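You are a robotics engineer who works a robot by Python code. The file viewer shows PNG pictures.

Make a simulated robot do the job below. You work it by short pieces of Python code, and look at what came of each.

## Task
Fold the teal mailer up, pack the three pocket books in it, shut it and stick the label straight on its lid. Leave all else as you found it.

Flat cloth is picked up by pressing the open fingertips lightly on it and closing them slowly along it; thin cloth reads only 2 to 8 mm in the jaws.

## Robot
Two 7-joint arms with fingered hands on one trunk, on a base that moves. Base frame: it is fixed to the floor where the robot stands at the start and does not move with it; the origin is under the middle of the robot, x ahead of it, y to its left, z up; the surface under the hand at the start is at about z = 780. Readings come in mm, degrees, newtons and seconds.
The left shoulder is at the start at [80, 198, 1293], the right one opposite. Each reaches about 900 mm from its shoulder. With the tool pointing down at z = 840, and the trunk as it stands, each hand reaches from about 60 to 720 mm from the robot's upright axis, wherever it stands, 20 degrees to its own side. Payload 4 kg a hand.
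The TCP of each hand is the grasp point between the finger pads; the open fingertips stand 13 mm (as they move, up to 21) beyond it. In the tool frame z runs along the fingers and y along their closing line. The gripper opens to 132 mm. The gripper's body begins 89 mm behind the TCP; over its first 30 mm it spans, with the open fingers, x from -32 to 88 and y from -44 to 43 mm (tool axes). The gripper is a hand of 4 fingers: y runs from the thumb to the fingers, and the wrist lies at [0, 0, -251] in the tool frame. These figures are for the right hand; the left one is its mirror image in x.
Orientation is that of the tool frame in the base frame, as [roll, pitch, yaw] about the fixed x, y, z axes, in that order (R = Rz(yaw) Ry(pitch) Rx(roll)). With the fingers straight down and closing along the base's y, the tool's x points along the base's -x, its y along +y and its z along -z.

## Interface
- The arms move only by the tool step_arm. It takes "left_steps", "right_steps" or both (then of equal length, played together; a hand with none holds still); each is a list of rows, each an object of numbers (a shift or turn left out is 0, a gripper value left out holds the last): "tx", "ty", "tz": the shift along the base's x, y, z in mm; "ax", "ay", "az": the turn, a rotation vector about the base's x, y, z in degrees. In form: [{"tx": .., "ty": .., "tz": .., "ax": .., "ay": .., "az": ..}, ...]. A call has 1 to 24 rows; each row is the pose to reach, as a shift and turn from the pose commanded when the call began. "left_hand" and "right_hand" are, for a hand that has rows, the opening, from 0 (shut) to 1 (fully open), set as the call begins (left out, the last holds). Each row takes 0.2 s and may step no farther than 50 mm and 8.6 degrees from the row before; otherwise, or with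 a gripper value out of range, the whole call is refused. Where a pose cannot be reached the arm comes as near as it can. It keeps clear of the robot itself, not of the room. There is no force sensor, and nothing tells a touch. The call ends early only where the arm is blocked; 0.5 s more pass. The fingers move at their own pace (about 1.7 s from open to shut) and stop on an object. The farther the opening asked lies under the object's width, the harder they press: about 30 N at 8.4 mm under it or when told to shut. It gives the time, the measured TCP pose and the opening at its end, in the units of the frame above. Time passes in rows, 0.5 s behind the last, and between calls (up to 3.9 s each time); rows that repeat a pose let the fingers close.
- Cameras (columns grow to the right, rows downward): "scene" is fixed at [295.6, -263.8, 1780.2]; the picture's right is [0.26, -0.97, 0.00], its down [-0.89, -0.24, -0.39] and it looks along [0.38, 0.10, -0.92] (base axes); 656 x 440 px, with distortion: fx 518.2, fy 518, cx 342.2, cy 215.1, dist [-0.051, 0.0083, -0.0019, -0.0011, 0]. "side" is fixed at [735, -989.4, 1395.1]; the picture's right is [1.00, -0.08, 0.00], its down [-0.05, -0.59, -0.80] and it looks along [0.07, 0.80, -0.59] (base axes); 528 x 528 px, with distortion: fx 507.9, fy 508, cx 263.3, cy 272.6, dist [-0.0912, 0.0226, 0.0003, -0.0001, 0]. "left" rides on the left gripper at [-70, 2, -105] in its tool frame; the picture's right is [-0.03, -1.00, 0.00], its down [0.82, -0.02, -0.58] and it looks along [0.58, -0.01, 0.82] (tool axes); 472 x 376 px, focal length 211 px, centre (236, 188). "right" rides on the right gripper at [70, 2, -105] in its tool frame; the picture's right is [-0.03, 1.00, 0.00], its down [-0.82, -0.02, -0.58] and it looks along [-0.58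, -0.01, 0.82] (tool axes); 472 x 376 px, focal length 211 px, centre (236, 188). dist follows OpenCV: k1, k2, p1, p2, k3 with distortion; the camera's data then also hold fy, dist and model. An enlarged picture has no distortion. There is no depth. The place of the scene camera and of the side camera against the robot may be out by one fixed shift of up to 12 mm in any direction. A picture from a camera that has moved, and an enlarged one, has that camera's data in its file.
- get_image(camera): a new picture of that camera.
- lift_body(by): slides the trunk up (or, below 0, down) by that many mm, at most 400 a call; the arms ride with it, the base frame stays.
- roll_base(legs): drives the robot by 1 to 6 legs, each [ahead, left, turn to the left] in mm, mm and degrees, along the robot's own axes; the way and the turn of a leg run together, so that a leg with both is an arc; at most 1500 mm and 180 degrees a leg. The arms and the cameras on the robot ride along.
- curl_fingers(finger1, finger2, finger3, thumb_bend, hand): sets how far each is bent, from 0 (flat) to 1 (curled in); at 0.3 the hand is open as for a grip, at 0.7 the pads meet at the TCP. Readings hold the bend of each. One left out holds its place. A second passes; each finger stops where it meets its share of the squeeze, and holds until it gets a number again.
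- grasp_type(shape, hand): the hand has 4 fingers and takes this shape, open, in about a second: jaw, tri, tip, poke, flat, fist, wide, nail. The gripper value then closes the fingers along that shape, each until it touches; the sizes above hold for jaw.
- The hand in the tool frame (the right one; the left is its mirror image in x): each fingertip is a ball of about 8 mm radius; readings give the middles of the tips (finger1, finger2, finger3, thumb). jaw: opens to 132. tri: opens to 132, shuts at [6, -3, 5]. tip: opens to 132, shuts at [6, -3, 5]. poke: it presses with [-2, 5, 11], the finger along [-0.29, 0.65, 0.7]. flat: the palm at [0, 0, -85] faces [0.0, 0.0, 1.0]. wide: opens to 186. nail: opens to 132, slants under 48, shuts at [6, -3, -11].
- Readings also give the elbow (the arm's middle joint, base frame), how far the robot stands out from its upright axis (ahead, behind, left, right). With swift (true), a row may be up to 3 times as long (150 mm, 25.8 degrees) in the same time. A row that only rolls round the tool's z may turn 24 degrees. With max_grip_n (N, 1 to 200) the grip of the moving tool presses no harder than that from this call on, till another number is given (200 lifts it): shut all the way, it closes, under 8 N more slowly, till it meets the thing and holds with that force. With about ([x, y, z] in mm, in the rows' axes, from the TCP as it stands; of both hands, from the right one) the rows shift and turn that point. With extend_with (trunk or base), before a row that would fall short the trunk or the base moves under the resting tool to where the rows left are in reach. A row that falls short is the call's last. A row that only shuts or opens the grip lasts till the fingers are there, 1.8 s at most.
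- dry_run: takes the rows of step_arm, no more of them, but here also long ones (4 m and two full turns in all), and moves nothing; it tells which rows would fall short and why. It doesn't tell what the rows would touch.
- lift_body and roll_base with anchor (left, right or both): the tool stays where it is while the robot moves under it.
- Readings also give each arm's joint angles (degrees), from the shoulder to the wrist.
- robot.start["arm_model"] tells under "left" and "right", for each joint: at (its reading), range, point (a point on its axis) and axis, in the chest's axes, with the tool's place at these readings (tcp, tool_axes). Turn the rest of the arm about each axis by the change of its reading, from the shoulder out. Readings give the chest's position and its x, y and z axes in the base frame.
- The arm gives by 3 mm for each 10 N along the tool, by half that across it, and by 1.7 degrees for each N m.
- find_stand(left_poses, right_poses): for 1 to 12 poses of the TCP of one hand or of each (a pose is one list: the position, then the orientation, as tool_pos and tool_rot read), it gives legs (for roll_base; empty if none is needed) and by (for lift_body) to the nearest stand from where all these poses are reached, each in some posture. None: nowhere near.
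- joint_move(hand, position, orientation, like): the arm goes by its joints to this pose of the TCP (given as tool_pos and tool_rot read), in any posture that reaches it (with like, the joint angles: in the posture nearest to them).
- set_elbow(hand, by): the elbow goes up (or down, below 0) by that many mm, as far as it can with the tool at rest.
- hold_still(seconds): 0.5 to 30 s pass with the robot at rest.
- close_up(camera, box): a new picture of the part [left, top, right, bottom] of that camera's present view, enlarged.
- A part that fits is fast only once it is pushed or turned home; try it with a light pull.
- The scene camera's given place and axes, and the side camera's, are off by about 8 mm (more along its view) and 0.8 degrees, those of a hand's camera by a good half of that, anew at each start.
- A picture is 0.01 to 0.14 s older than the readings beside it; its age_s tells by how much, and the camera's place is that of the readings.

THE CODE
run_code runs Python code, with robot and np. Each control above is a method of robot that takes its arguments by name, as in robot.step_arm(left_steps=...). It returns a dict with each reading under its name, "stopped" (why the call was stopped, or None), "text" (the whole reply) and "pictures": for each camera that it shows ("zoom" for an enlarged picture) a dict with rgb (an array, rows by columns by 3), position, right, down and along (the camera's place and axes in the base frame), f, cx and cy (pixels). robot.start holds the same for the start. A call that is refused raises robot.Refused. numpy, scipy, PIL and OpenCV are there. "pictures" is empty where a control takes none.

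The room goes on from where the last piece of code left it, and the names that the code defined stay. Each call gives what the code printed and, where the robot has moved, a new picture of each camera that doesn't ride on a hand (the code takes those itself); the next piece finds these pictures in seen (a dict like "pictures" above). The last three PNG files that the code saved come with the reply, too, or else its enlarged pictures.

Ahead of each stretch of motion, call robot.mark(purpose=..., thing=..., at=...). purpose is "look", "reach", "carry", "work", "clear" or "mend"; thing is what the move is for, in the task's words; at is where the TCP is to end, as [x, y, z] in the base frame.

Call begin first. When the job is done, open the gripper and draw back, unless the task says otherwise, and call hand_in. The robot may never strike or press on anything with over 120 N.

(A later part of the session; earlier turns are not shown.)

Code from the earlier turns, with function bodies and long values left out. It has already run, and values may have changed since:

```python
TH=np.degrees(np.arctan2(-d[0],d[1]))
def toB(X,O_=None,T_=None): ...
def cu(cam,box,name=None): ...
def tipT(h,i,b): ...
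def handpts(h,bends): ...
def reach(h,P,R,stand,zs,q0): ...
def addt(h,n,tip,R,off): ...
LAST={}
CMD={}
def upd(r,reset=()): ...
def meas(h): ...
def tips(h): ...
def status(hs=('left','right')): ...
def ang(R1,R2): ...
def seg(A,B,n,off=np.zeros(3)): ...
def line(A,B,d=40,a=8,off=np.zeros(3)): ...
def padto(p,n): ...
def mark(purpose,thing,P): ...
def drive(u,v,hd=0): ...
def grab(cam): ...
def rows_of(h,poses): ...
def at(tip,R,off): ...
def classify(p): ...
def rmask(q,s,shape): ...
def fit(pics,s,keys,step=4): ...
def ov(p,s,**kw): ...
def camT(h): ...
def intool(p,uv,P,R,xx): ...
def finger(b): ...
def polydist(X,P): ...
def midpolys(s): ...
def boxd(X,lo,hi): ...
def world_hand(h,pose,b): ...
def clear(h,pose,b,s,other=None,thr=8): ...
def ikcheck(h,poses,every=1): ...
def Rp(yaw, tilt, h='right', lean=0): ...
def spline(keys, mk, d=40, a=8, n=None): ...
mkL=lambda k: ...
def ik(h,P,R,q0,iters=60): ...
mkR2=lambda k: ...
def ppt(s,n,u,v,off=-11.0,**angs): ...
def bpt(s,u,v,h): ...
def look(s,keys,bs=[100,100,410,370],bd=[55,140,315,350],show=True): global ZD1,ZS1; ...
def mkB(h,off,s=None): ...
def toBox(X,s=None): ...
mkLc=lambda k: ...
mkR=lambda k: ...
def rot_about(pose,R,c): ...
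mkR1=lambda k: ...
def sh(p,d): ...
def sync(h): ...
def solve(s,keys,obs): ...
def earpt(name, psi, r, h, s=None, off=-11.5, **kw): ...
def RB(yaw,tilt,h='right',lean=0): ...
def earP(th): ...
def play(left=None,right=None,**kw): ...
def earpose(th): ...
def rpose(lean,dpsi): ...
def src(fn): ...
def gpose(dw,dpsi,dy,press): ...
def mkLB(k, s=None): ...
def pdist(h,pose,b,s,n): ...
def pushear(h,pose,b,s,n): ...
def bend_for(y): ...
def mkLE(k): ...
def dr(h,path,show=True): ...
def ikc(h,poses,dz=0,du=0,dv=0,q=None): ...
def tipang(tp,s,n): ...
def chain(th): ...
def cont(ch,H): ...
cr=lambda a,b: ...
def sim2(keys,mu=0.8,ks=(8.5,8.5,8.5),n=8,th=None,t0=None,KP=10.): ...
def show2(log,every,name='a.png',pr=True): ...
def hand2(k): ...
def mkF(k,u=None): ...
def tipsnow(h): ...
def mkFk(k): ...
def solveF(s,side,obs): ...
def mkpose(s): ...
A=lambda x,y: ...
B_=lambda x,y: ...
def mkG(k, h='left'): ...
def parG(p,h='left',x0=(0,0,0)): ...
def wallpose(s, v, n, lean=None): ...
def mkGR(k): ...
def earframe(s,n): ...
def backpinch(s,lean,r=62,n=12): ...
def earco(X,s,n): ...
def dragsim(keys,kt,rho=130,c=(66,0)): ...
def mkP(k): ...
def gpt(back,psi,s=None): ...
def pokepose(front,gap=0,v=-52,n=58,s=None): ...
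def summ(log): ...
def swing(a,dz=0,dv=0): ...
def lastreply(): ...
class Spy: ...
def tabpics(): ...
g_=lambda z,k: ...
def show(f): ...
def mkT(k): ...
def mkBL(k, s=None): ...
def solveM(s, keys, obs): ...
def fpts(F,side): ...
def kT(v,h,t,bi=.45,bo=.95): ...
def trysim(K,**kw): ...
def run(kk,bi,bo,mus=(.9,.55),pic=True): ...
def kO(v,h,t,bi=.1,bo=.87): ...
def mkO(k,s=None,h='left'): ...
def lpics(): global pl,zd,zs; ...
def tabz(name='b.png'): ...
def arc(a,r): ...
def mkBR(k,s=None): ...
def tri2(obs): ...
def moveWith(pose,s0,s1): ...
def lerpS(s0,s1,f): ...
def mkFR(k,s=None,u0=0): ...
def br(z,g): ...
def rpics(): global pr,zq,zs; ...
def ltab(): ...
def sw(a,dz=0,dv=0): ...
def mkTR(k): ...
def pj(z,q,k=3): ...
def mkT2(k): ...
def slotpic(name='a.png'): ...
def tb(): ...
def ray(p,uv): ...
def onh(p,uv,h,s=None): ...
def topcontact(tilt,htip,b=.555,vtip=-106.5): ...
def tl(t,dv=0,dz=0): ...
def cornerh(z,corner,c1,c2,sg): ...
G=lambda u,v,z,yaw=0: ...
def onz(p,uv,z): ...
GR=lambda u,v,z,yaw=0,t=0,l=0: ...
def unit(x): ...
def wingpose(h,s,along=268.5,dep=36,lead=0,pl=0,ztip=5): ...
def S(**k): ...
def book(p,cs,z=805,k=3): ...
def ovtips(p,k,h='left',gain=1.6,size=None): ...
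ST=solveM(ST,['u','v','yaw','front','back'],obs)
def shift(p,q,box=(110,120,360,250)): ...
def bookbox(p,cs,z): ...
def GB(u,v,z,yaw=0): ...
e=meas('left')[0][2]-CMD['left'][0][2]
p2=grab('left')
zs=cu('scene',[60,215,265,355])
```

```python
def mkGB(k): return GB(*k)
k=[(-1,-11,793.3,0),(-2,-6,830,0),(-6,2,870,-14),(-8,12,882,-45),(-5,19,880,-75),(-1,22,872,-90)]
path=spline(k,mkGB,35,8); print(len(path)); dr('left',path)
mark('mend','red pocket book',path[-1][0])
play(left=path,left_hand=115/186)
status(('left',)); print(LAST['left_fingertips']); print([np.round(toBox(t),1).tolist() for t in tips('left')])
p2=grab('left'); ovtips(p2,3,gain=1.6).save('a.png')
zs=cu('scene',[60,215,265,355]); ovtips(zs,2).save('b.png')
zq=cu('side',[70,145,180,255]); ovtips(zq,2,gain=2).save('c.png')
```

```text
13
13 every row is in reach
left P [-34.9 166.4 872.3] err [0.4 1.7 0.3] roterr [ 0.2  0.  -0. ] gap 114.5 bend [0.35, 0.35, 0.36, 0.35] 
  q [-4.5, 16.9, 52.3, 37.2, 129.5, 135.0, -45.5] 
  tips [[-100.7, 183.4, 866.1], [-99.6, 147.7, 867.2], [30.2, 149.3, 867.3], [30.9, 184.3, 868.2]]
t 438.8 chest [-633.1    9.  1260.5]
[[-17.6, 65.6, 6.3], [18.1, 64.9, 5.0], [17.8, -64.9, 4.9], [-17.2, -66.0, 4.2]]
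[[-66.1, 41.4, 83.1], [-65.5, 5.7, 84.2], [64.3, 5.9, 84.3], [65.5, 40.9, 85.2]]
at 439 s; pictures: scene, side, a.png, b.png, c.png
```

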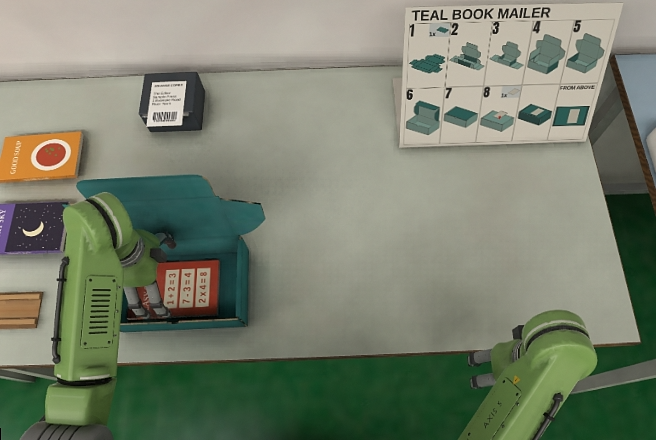

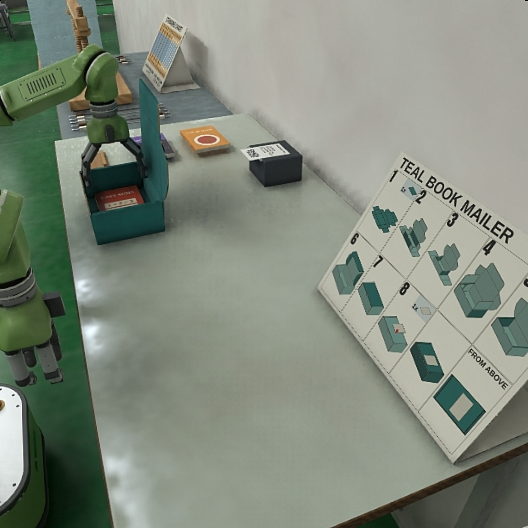

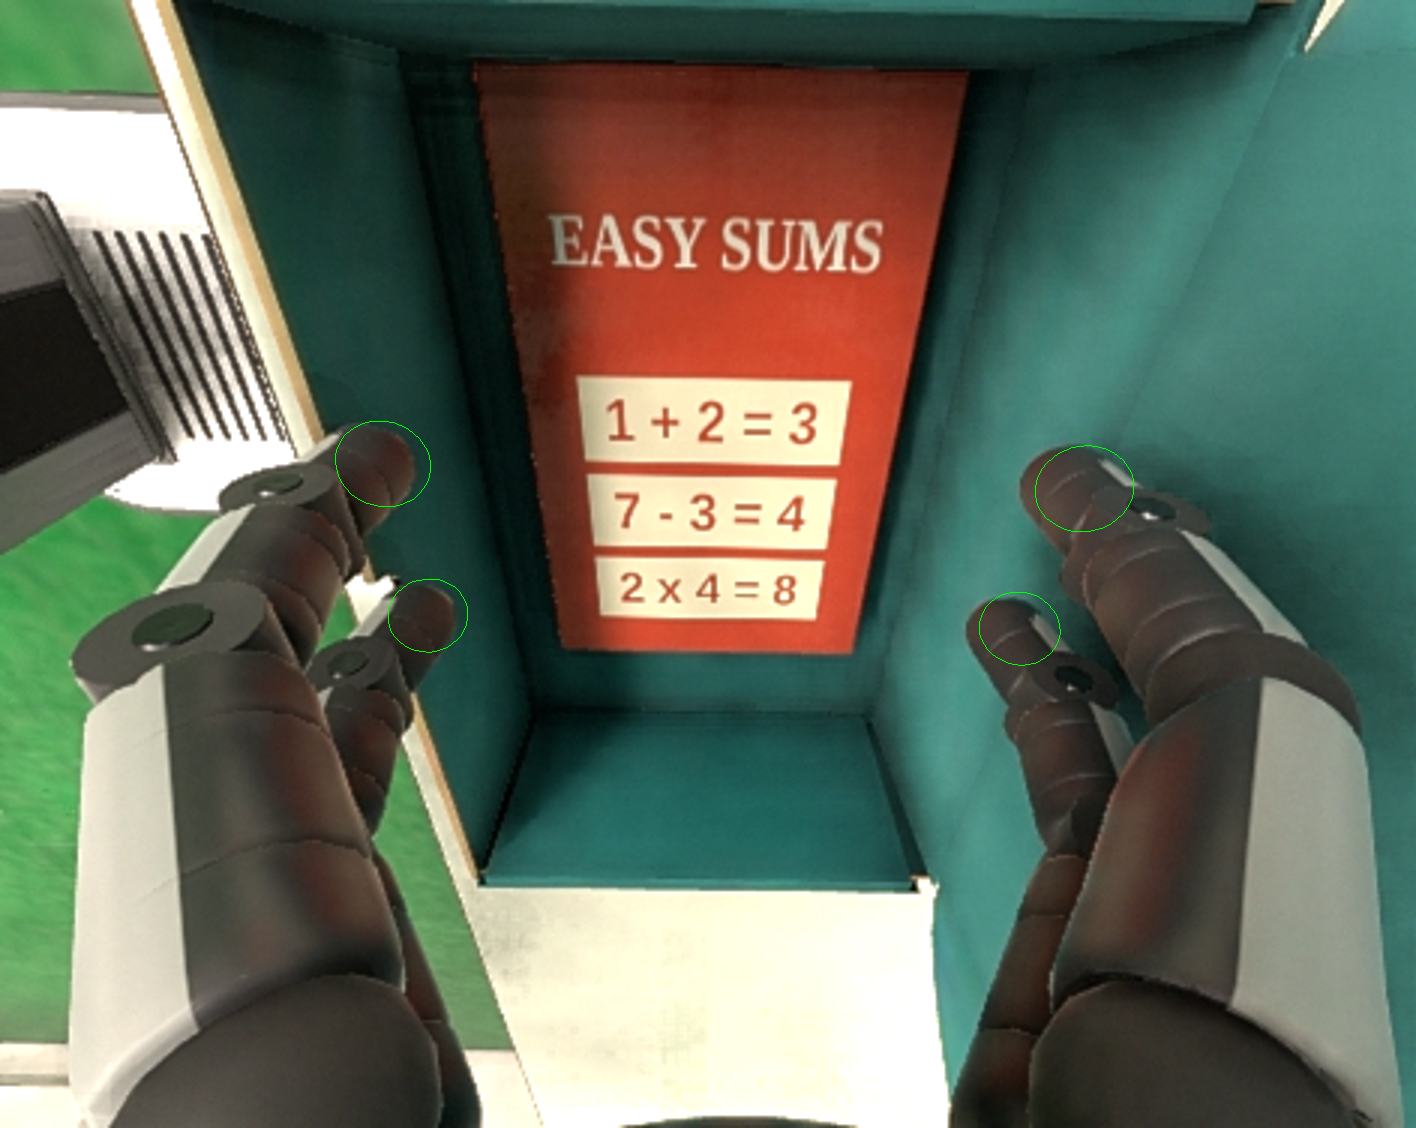

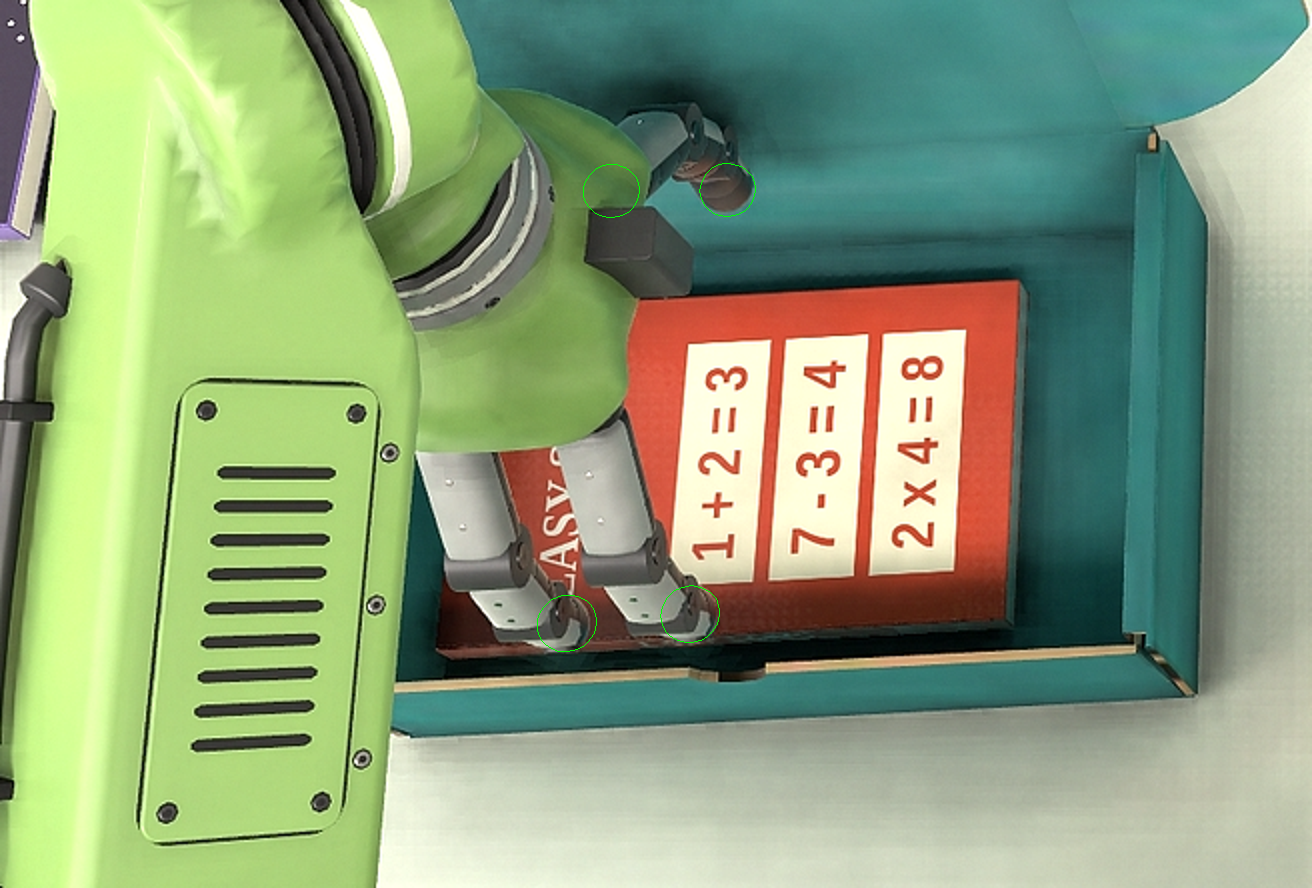

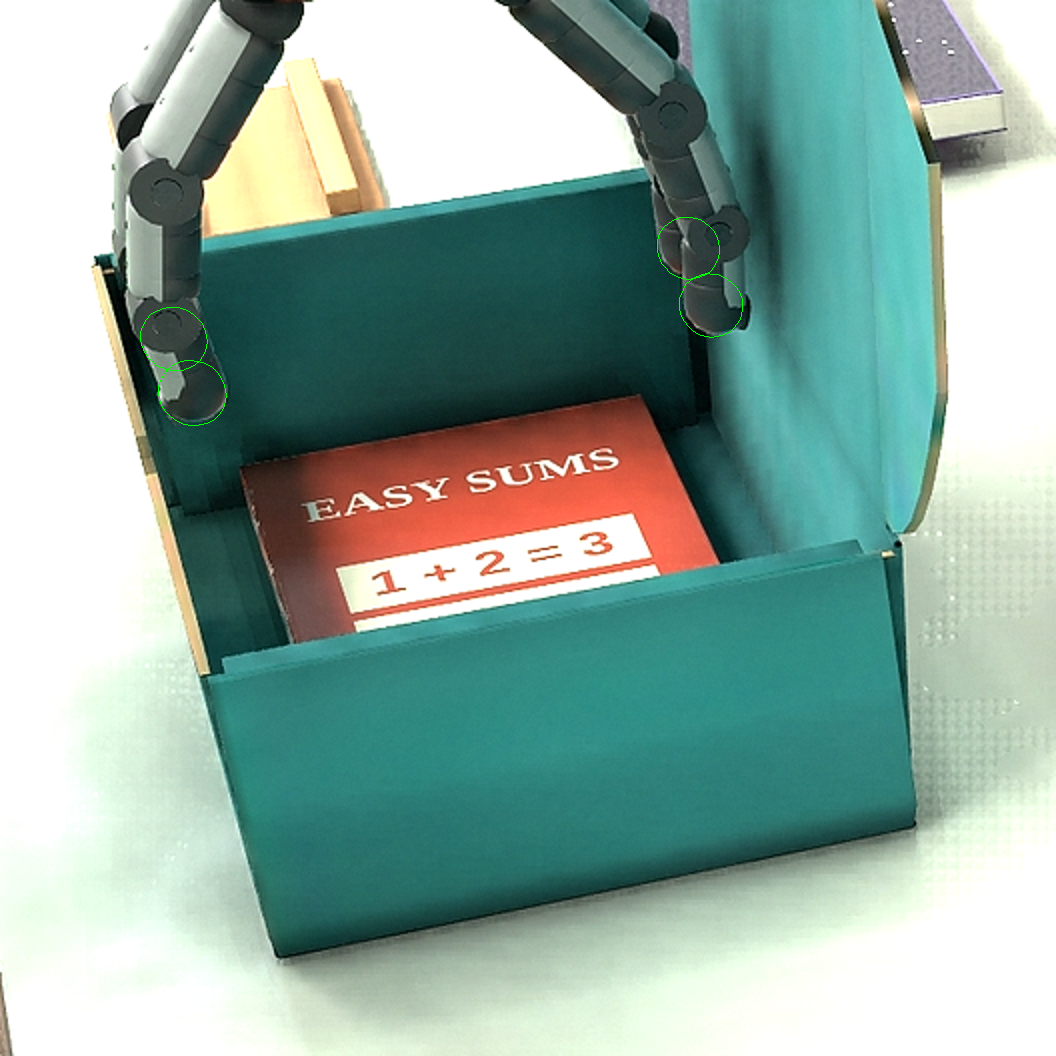

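```python
print('scene book',[toBox(onz(zs,np.array(c)/2,795.5)).round(1).tolist() for c in [(1018,281),(1006,621),(437,651),(640,299)]])
print('side book',[toBox(onz(zq,np.array(c)/2,795.5)).round(1).tolist() for c in [(240,466),(641,395)]])
print('tri',toBox(tri2([(zs,(437/2,651/2)),(zq,(120,233))])[0]).round(1))
print('front top inner scene',[toBox(onz(zs,np.array(c)/2,855.5)).round(1).tolist() for c in [(400,682),(1130,645)]])
print('front top inner side',[toBox(onz(zq,np.array(c)/2,855.5)).round(1).tolist() for c in [(104,268),(210,672)]])
print('hand book',[toBox(onz(p2,np.array(c)/3,795.5)).round(1).tolist() for c in [(474,63),(968,70),(562,648),(853,655)]])
print('hand floor',[toBox(onz(p2,np.array(c)/3,783)).round(1).tolist() for c in [(400,57),(1033,68),(530,705),(875,712)]])
print('hand front top',[toBox(onz(p2,np.array(c)/3,855.5)).round(1).tolist() for c in [(172,0),(480,875)]],[toBox(onz(p2,np.array(c)/3,856)).round(1).tolist() for c in [(1295,55),(938,880)]])
```

```text
scene book [[55.7, -66.3, 12.5], [-55.1, -68.0, 12.5], [-56.0, 107.3, 12.5], [55.5, 55.5, 12.5]]
side book [[-55.2, 108.7, 12.5], [55.2, 109.8, 12.5]]
tri [-55.6 107.2  13.1]
front top inner scene [[-78.5, 91.8, 72.5], [-77.9, -118.9, 72.5]]
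front top inner side [[-78.0, 115.8, 72.5], [-77.9, -117.7, 72.5]]
hand book [[-59.1, 105.4, 12.5], [51.0, 106.8, 12.5], [-58.1, -69.2, 12.5], [52.7, -69.5, 12.5]]
hand floor [[-80.2, 106.8, 0.0], [70.3, 108.4, 0.0], [-79.4, -114.6, 0.0], [71.6, -114.3, 0.0]]
hand front top [[-82.8, 108.0, 72.5], [-80.5, -121.4, 72.5]] [[79.0, 105.8, 73.0], [78.8, -118.0, 73.0]]
at 439 s; pictures: none, as the robot has not moved
```

```python
mark('mend','red pocket book',GB(-0.5,-1,797,-90)[0])
play(left=[GB(-0.5,21,850,-90),GB(-0.5,21,825,-90),GB(-0.5,21,808,-90),GB(-0.5,21,797,-90)])
status(('left',)); print([np.round(toBox(t),1).tolist() for t in tips('left')])
e=meas('left')[0]-CMD['left'][0]
if e[2]<2.0:
    play(left=[GB(-0.5,21,797,-90)],left_hand=0.0,max_grip_n=20)
    status(('left',)); print([np.round(toBox(t),1).tolist() for t in tips('left')])
    if 104<LAST['left_finger_gap']<112:
        play(left=[GB(-0.5,19,801,-90),GB(-0.5,10,801.5,-90),GB(-0.5,1,801,-90),GB(-0.5,-1,797.5,-90)])
        status(('left',))
zs=cu('scene',[60,215,265,355]); ovtips(zs,2).save('b.png')
p2=grab('left'); br(p2,1.6).resize((1416,1128)).save('a.png')
```

```text
left P [-34.5 164.9 798.6] err [0.3 1.2 1.6] roterr [ 0.1 -0.1  0.1] gap 114.5 bend [0.35, 0.35, 0.36, 0.35] 
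  q [-4.7, 17.8, 41.8, 37.7, 139.1, 119.9, -35.5] 
  tips [[-100.3, 181.8, 792.2], [-99.2, 146.1, 793.5], [30.7, 147.7, 793.1], [31.3, 182.9, 794.5]]
t 440.1 chest [-634.2    8.9 1261.1]
[[-65.8, 39.8, 9.2], [-65.1, 4.1, 10.5], [64.8, 4.3, 10.1], [65.8, 39.5, 11.5]]
left P [-34.7 164.3 796.2] err [ 0.1  0.6 -0.8] roterr [ 0.1 -0.1  0.1] gap 107.7 bend [0.38, 0.38, 0.38, 0.37] 
  q [-4.6, 17.8, 41.7, 37.7, 139.1, 119.7, -35.4] 
  tips [[-95.1, 181.8, 791.1], [-94.3, 146.7, 790.1], [26.1, 146.2, 790.3], [26.0, 182.7, 789.4]]
t 441.0 chest [-634.3    8.9 1261.1]
[[-60.6, 39.7, 8.1], [-60.2, 4.6, 7.1], [60.2, 2.9, 7.3], [60.5, 39.4, 6.4]]
left P [-33.  142.7 796.6] err [ 1.5  1.  -0.9] roterr [0.2 0.  0.1] gap 105.2 bend [0.38, 0.39, 0.39, 0.38] 
  q [-7.0, 19.0, 40.6, 37.5, 139.2, 119.6, -33.0] 
  tips [[-93.5, 160.2, 791.7], [-92.6, 125.1, 790.5], [27.8, 124.6, 790.5], [27.6, 161.1, 789.8]]
t 442.2 chest [-633.8    9.  1261.1]
at 442 s; pictures: scene, side, b.png, a.png
```

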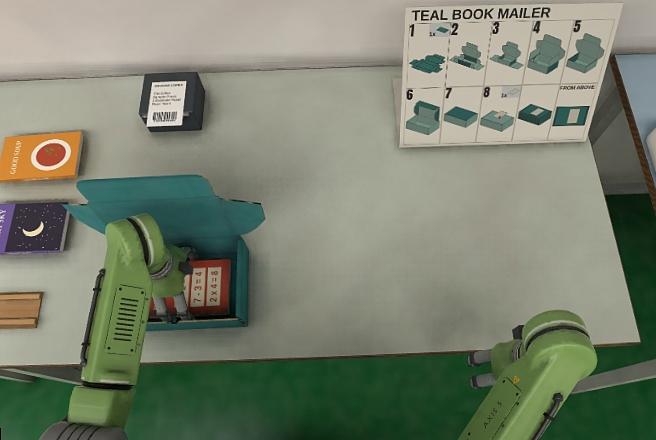

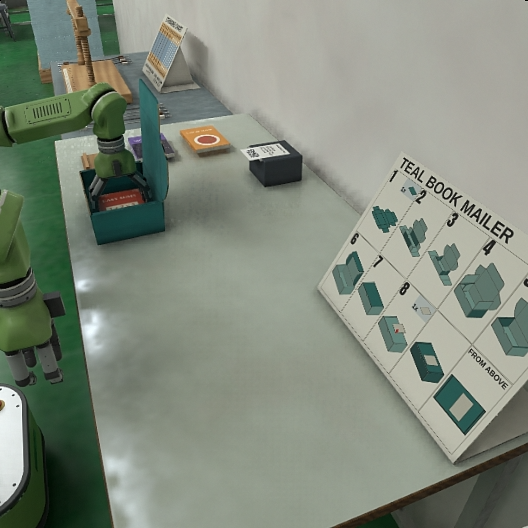

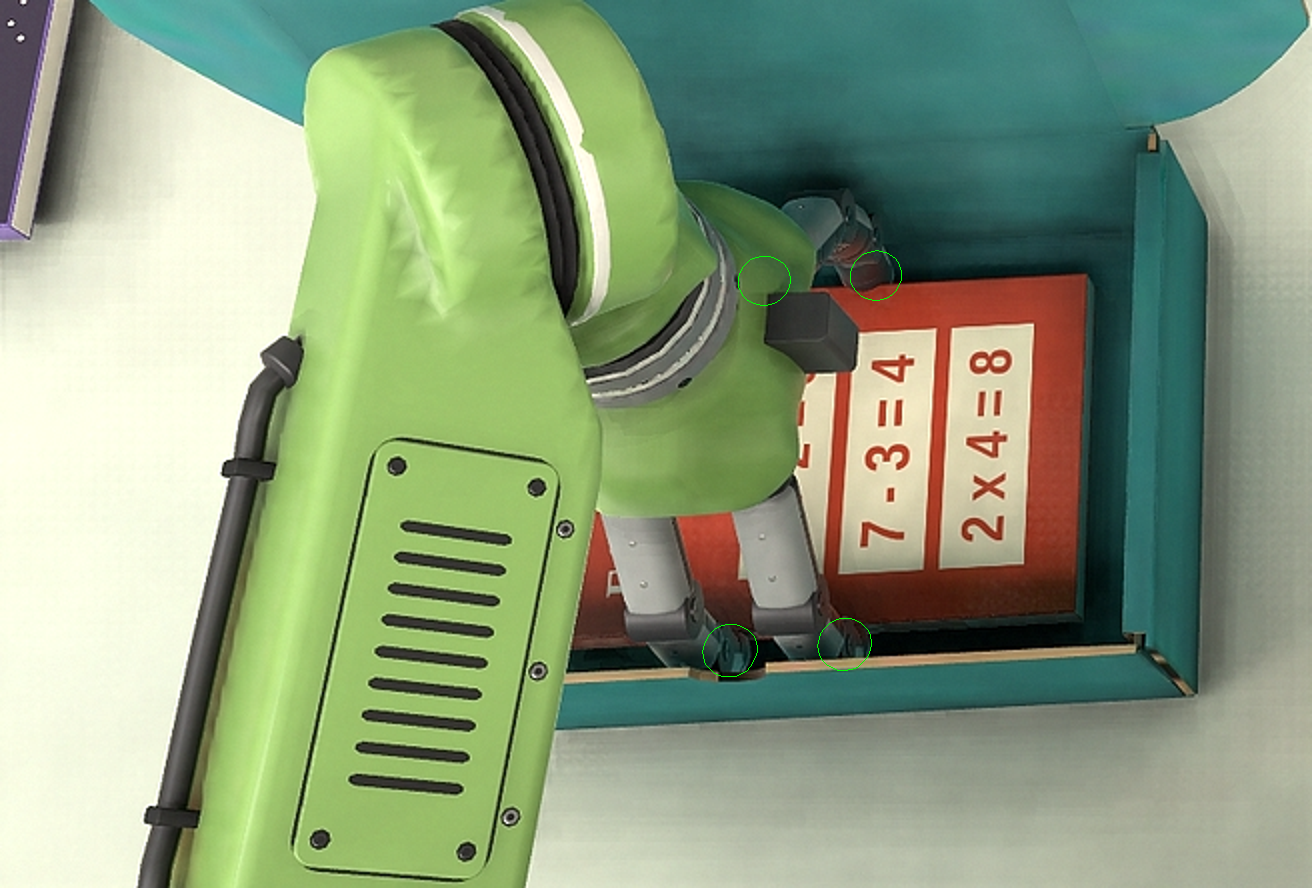

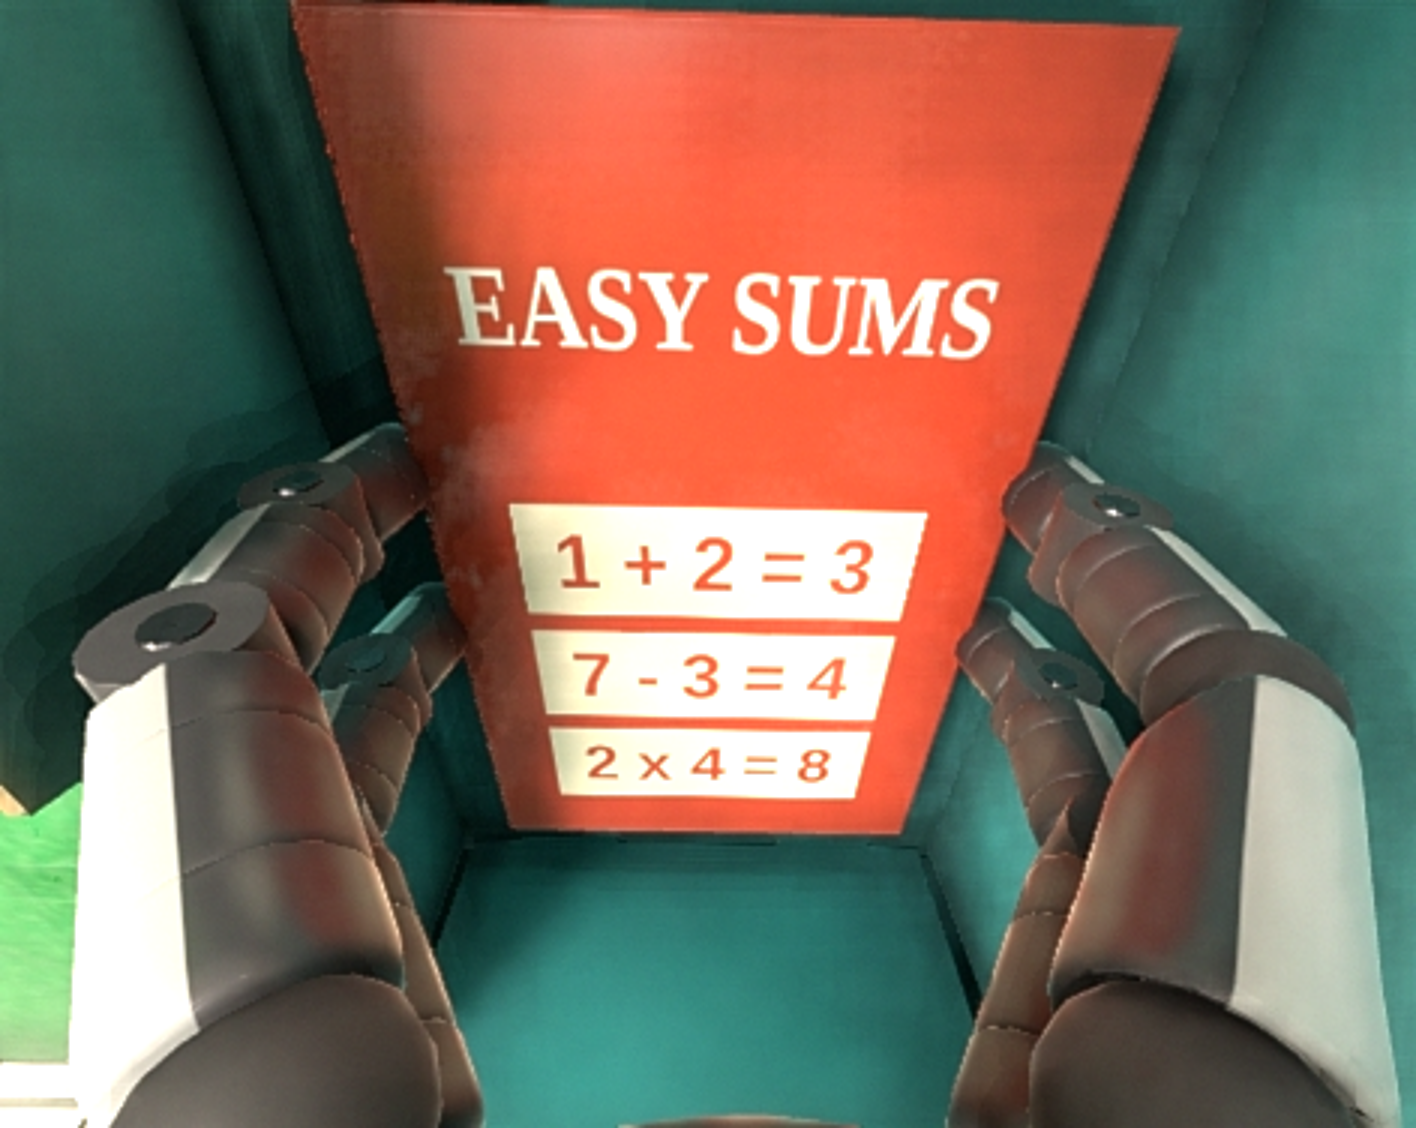

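```python
mark('clear','red pocket book',[-120,290,885])
play(left=[GB(-0.5,-1,797.5,-90)],left_hand=114.5/186,max_grip_n=200)
print(LAST['left_finger_gap'])
p0=GB(-0.5,-1,797.5,-90)[0]
k=[(p0[0],p0[1],797.5,-89.4,0,0),(p0[0],p0[1],835,-89.4,0,0),(p0[0]-1,p0[1]+3,872,-89.4,0,0),(p0[0]-18,p0[1]+35,892,-89.5,0,0),(-90,230,892,-90,0,0),(-120,290,885,-90,0,0)]
path=spline(k,mkG,36,8); print([p[0].round(0).tolist() for p in path])
play(left=path)
status(('left',))
zs=cu('scene',[95,225,265,345]); br(zs,1.6).resize((1312,888)).save('b.png')
```

```text
113.4
[[-35.0, 142.0, 833.0], [-35.0, 144.0, 869.0], [-47.0, 168.0, 890.0], [-67.0, 197.0, 892.0], [-88.0, 227.0, 892.0], [-105.0, 258.0, 890.0], [-120.0, 290.0, 885.0]]
left P [-119.6  293.   885.1] err [0.4 3.  0.1] roterr [-0.2 -0.2  0.2] gap 114.7 bend [0.35, 0.35, 0.35, 0.36] 
  q [11.3, -8.5, 76.0, 42.9, 124.6, 142.2, -66.7] 
  tips [[-184.1, 311.4, 879.5], [-184.5, 275.1, 879.1], [-54.5, 275.6, 879.5], [-54.6, 310.8, 878.8]]
t 445.3 chest [-635.1    9.6 1260.6]
at 445 s; pictures: scene, side, b.png
```

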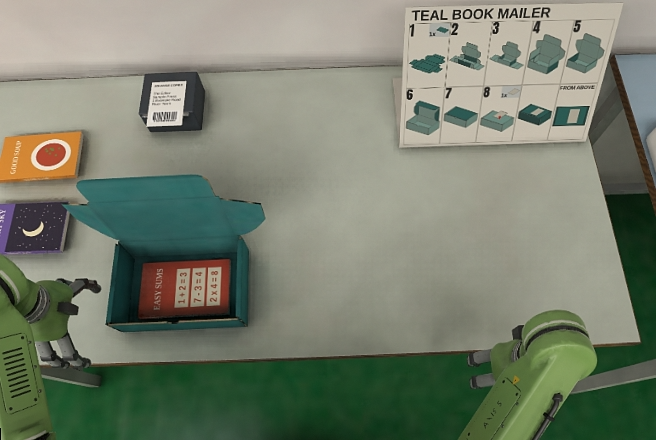

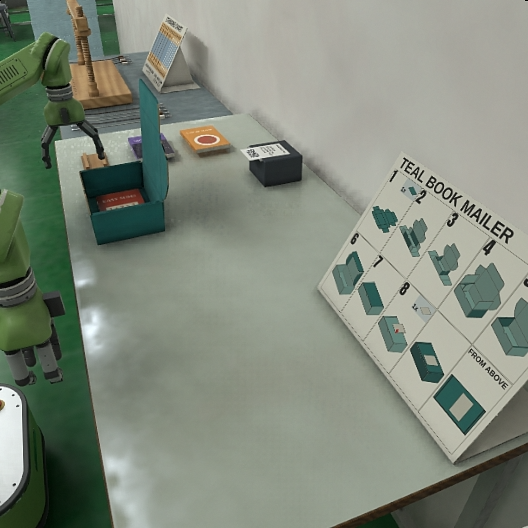

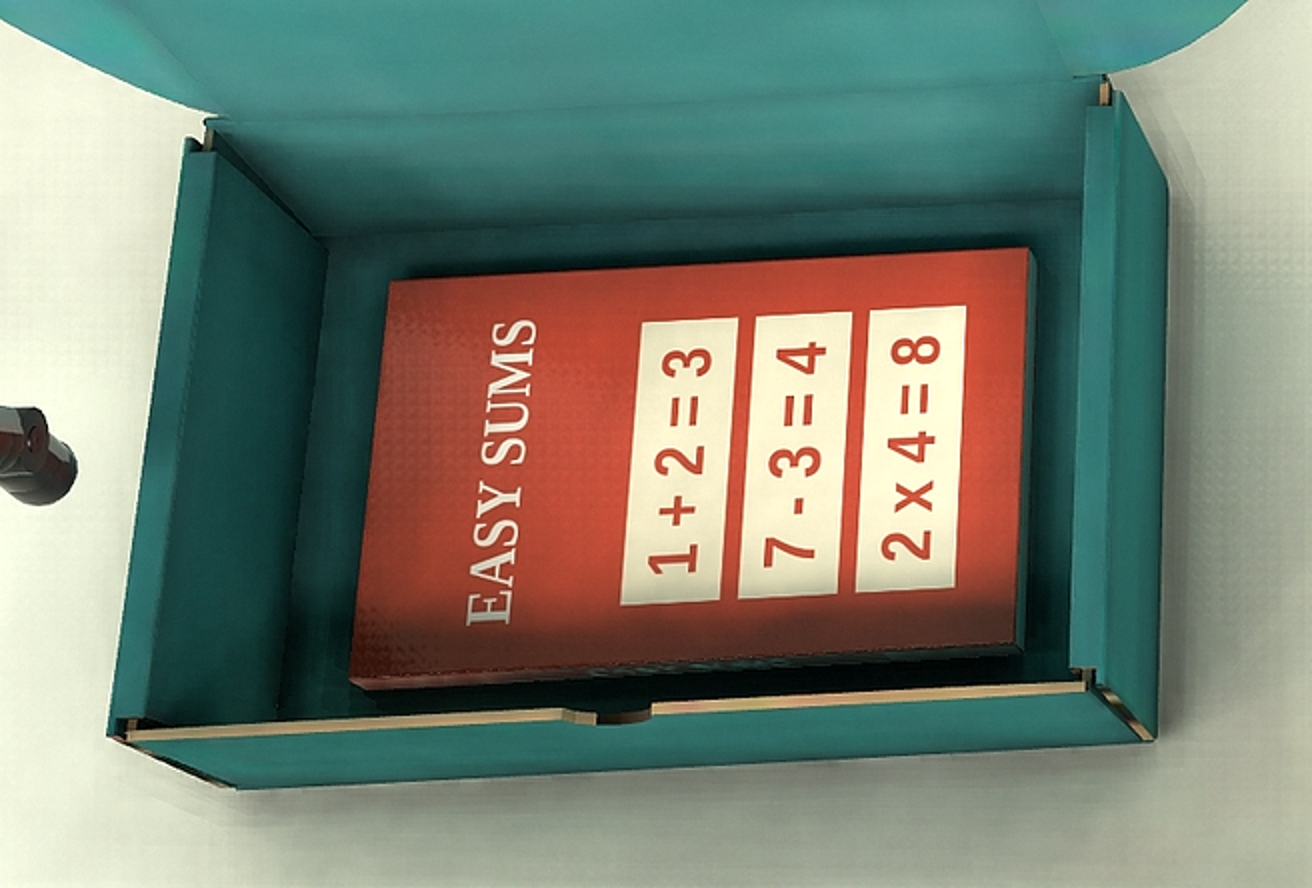

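```python
ST['v']=141.2
sA=cu('scene',[0,190,105,261]); br(sA,1.5).resize((1312,888)).save('a.png')
sB=cu('side',[115,115,185,185]); br(sB,1.4).resize((1056,1056)).save('b.png')
x,y,hd=LAST['robot x, y, heading']; print(toB([x,y,0]),hd,TH)
mark('reach','purple pocket book',[100,534,885])
drive(-412,250)
status()
```

```text
[-636.85    6.49    0.  ] 17.3 17.224675773749876
left P [107.2 538.5 883.6] err [0. 0. 0.] roterr [0. 0. 0.] gap 114.7 bend [0.35, 0.35, 0.35, 0.36] 
  q [11.2, -8.6, 76.2, 42.8, 124.3, 142.4, -66.8] 
  tips [[42.7, 556.8, 878.2], [42.3, 520.5, 877.7], [172.3, 521.3, 877.8], [172.2, 556.5, 877.2]]
right P [   3.1 -192.1  866.3] err [0. 0. 0.] roterr [0. 0. 0.] gap 25.0 bend [0.5, 0.5, 0.74, 0.75] 
  q [37.0, -13.6, 70.4, 55.5, 119.8, 147.9, -6.6] 
  tips [[-14.4, -151.4, 861.0], [21.4, -151.9, 862.3], [21.1, -192.5, 866.3], [-14.9, -190.8, 867.0]]
t 448.1 chest [-408.1  254.6 1261. ]
at 448 s; pictures: scene, side, a.png, b.png
```

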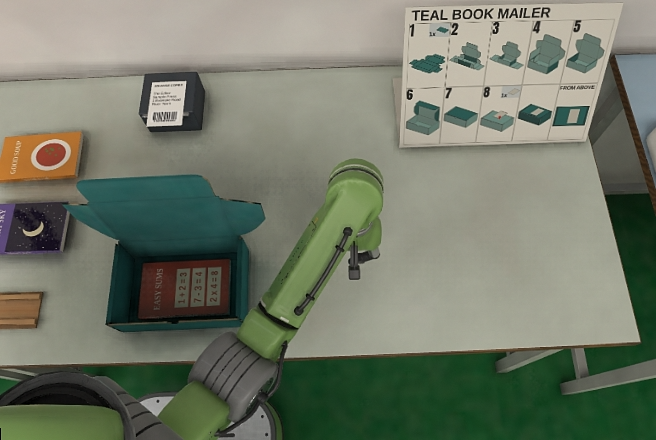

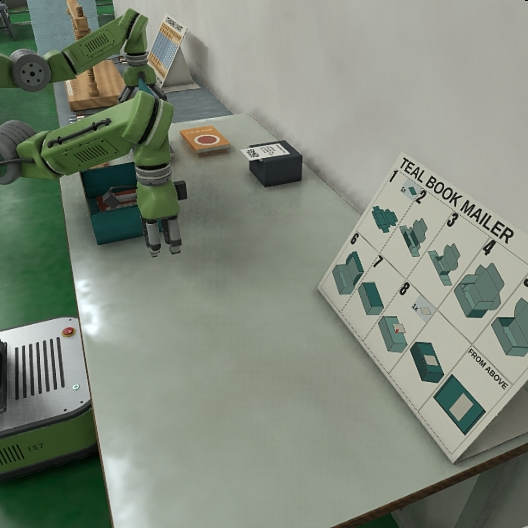

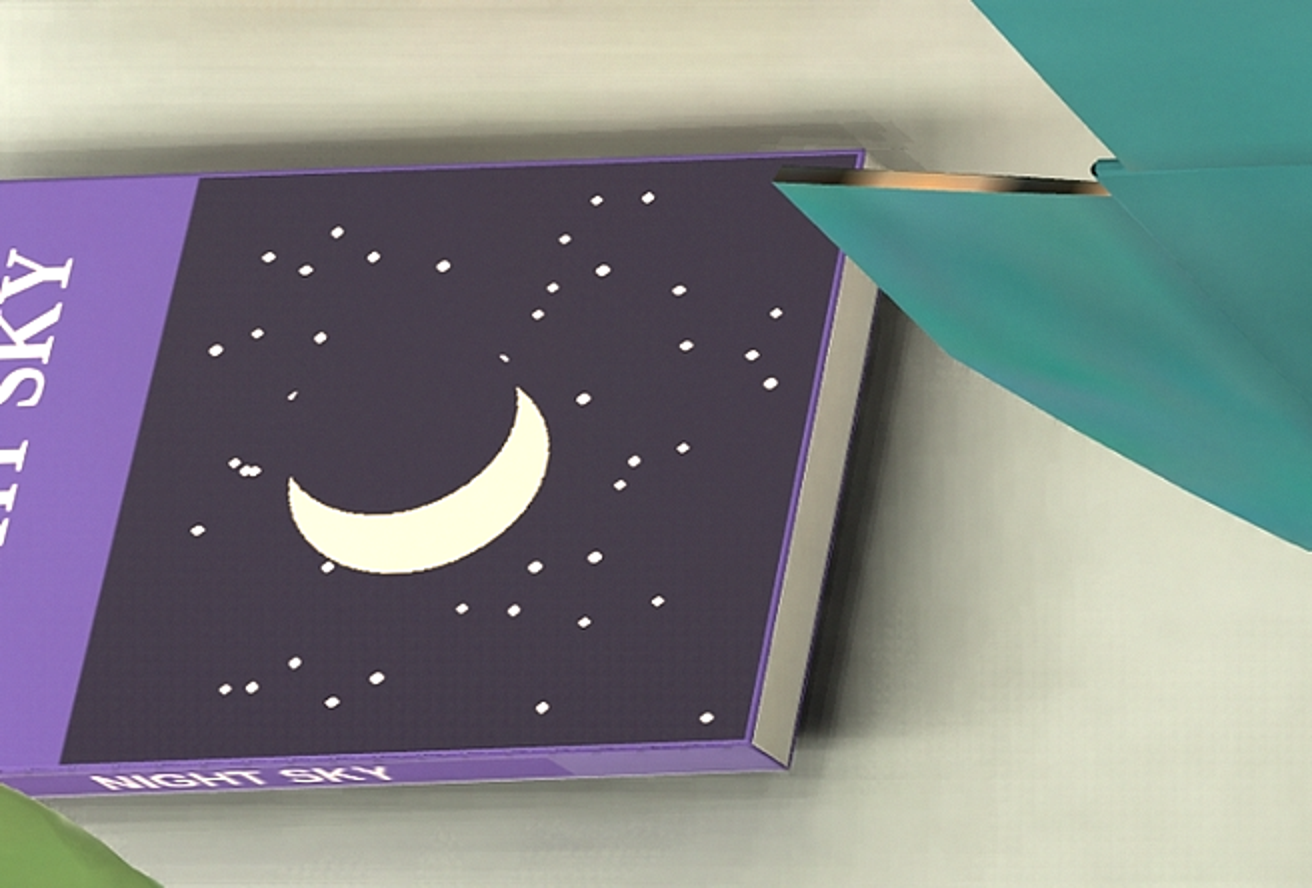

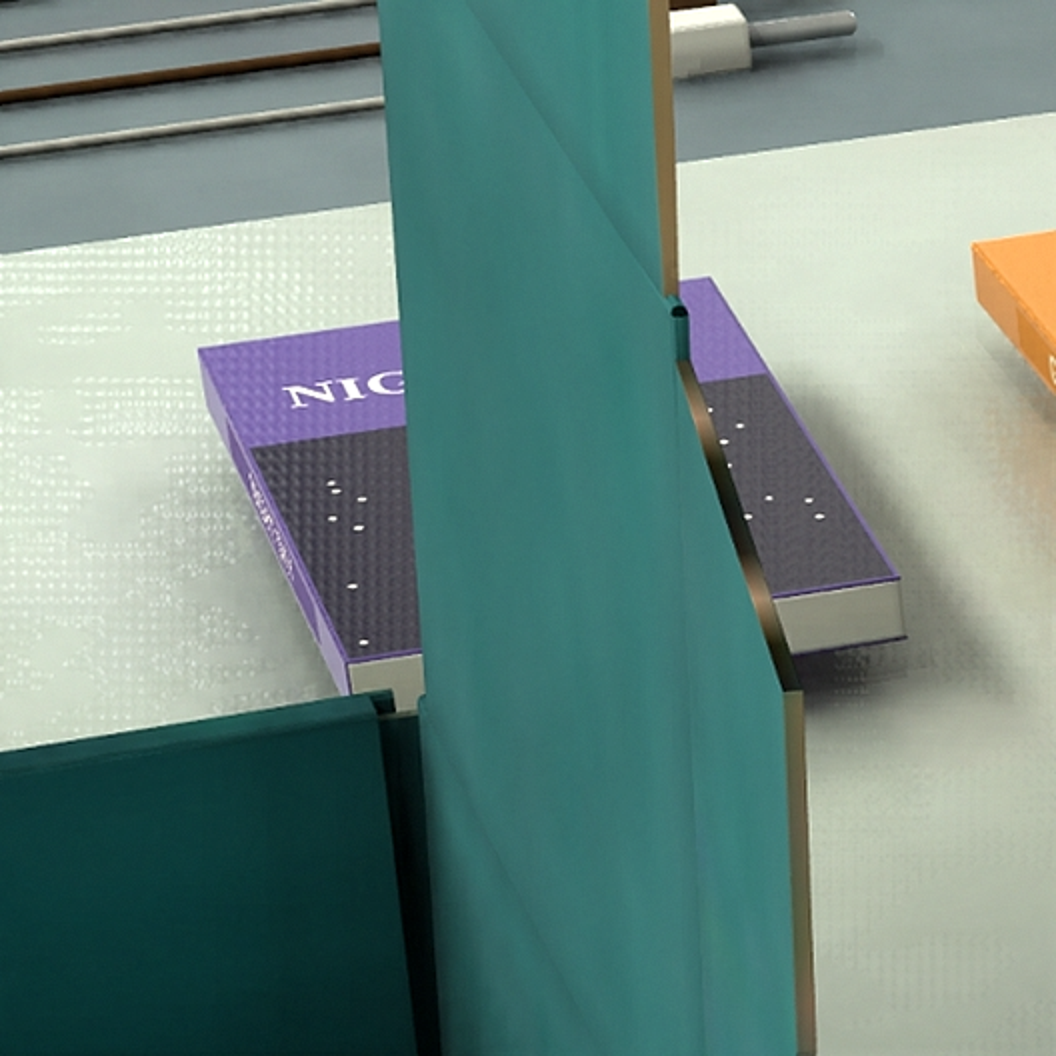

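```python
a,_=tri2([(sA,B_(751,743)),(sB,B_(346,661))]); b,_=tri2([(sA,B_(865,150)),(sB,B_(900,577))])
c1=onz(sB,B_(198,349),805); c2=onz(sB,B_(710,277),805)
print(a.round(1),b.round(1),c1.round(1),c2.round(1))
ctr=(a+b+c1+c2)/4; d=(c1-a)+(c2-b); ywp=np.degrees(np.arctan2(-d[0],d[1])); print(ctr.round(1),ywp)
gp=G(ctr[0]-0.5,ctr[1]-0.5,804.5,-90+ywp)
mark('reach','purple pocket book',gp[0])
k=[(107,538,883.6,-90,0,0),(106.5,512,866,-90+ywp/2,0,0),(ctr[0]-0.5,ctr[1]+2,842,-90+ywp,0,0),(ctr[0]-0.5,ctr[1]-0.5,826,-90+ywp,0,0)]
play(left=spline(k,mkG,20,8),left_hand=0.71)
status(('left',))
p2=grab('left'); ovtips(p2,3,gain=1.3).save('a.png')
zs=cu('scene',[0,170,120,270]); ovtips(zs,2,gain=1.4).save('b.png')
```

```text
[ 50.6 401.8 805.5] [160.8 402.3 805.2] [ 50.8 577.6 805. ] [161.2 578.1 805. ]
[105.8 489.9 805.2] -0.10201787850756776
left P [103.7 488.9 826.6] err [-1.6 -0.5  0.6] roterr [ 0.1 -0.  -0.1] gap 131.9 bend [0.29, 0.3, 0.3, 0.3] 
  q [4.7, -10.0, 65.6, 50.0, 130.5, 133.6, -54.5] 
  tips [[28.8, 506.9, 820.6], [30.5, 470.9, 821.0], [178.4, 470.4, 821.8], [177.8, 506.2, 820.6]]
t 449.3 chest [-408.1  254.1 1261. ]
at 449 s; pictures: scene, side, a.png, b.png
```

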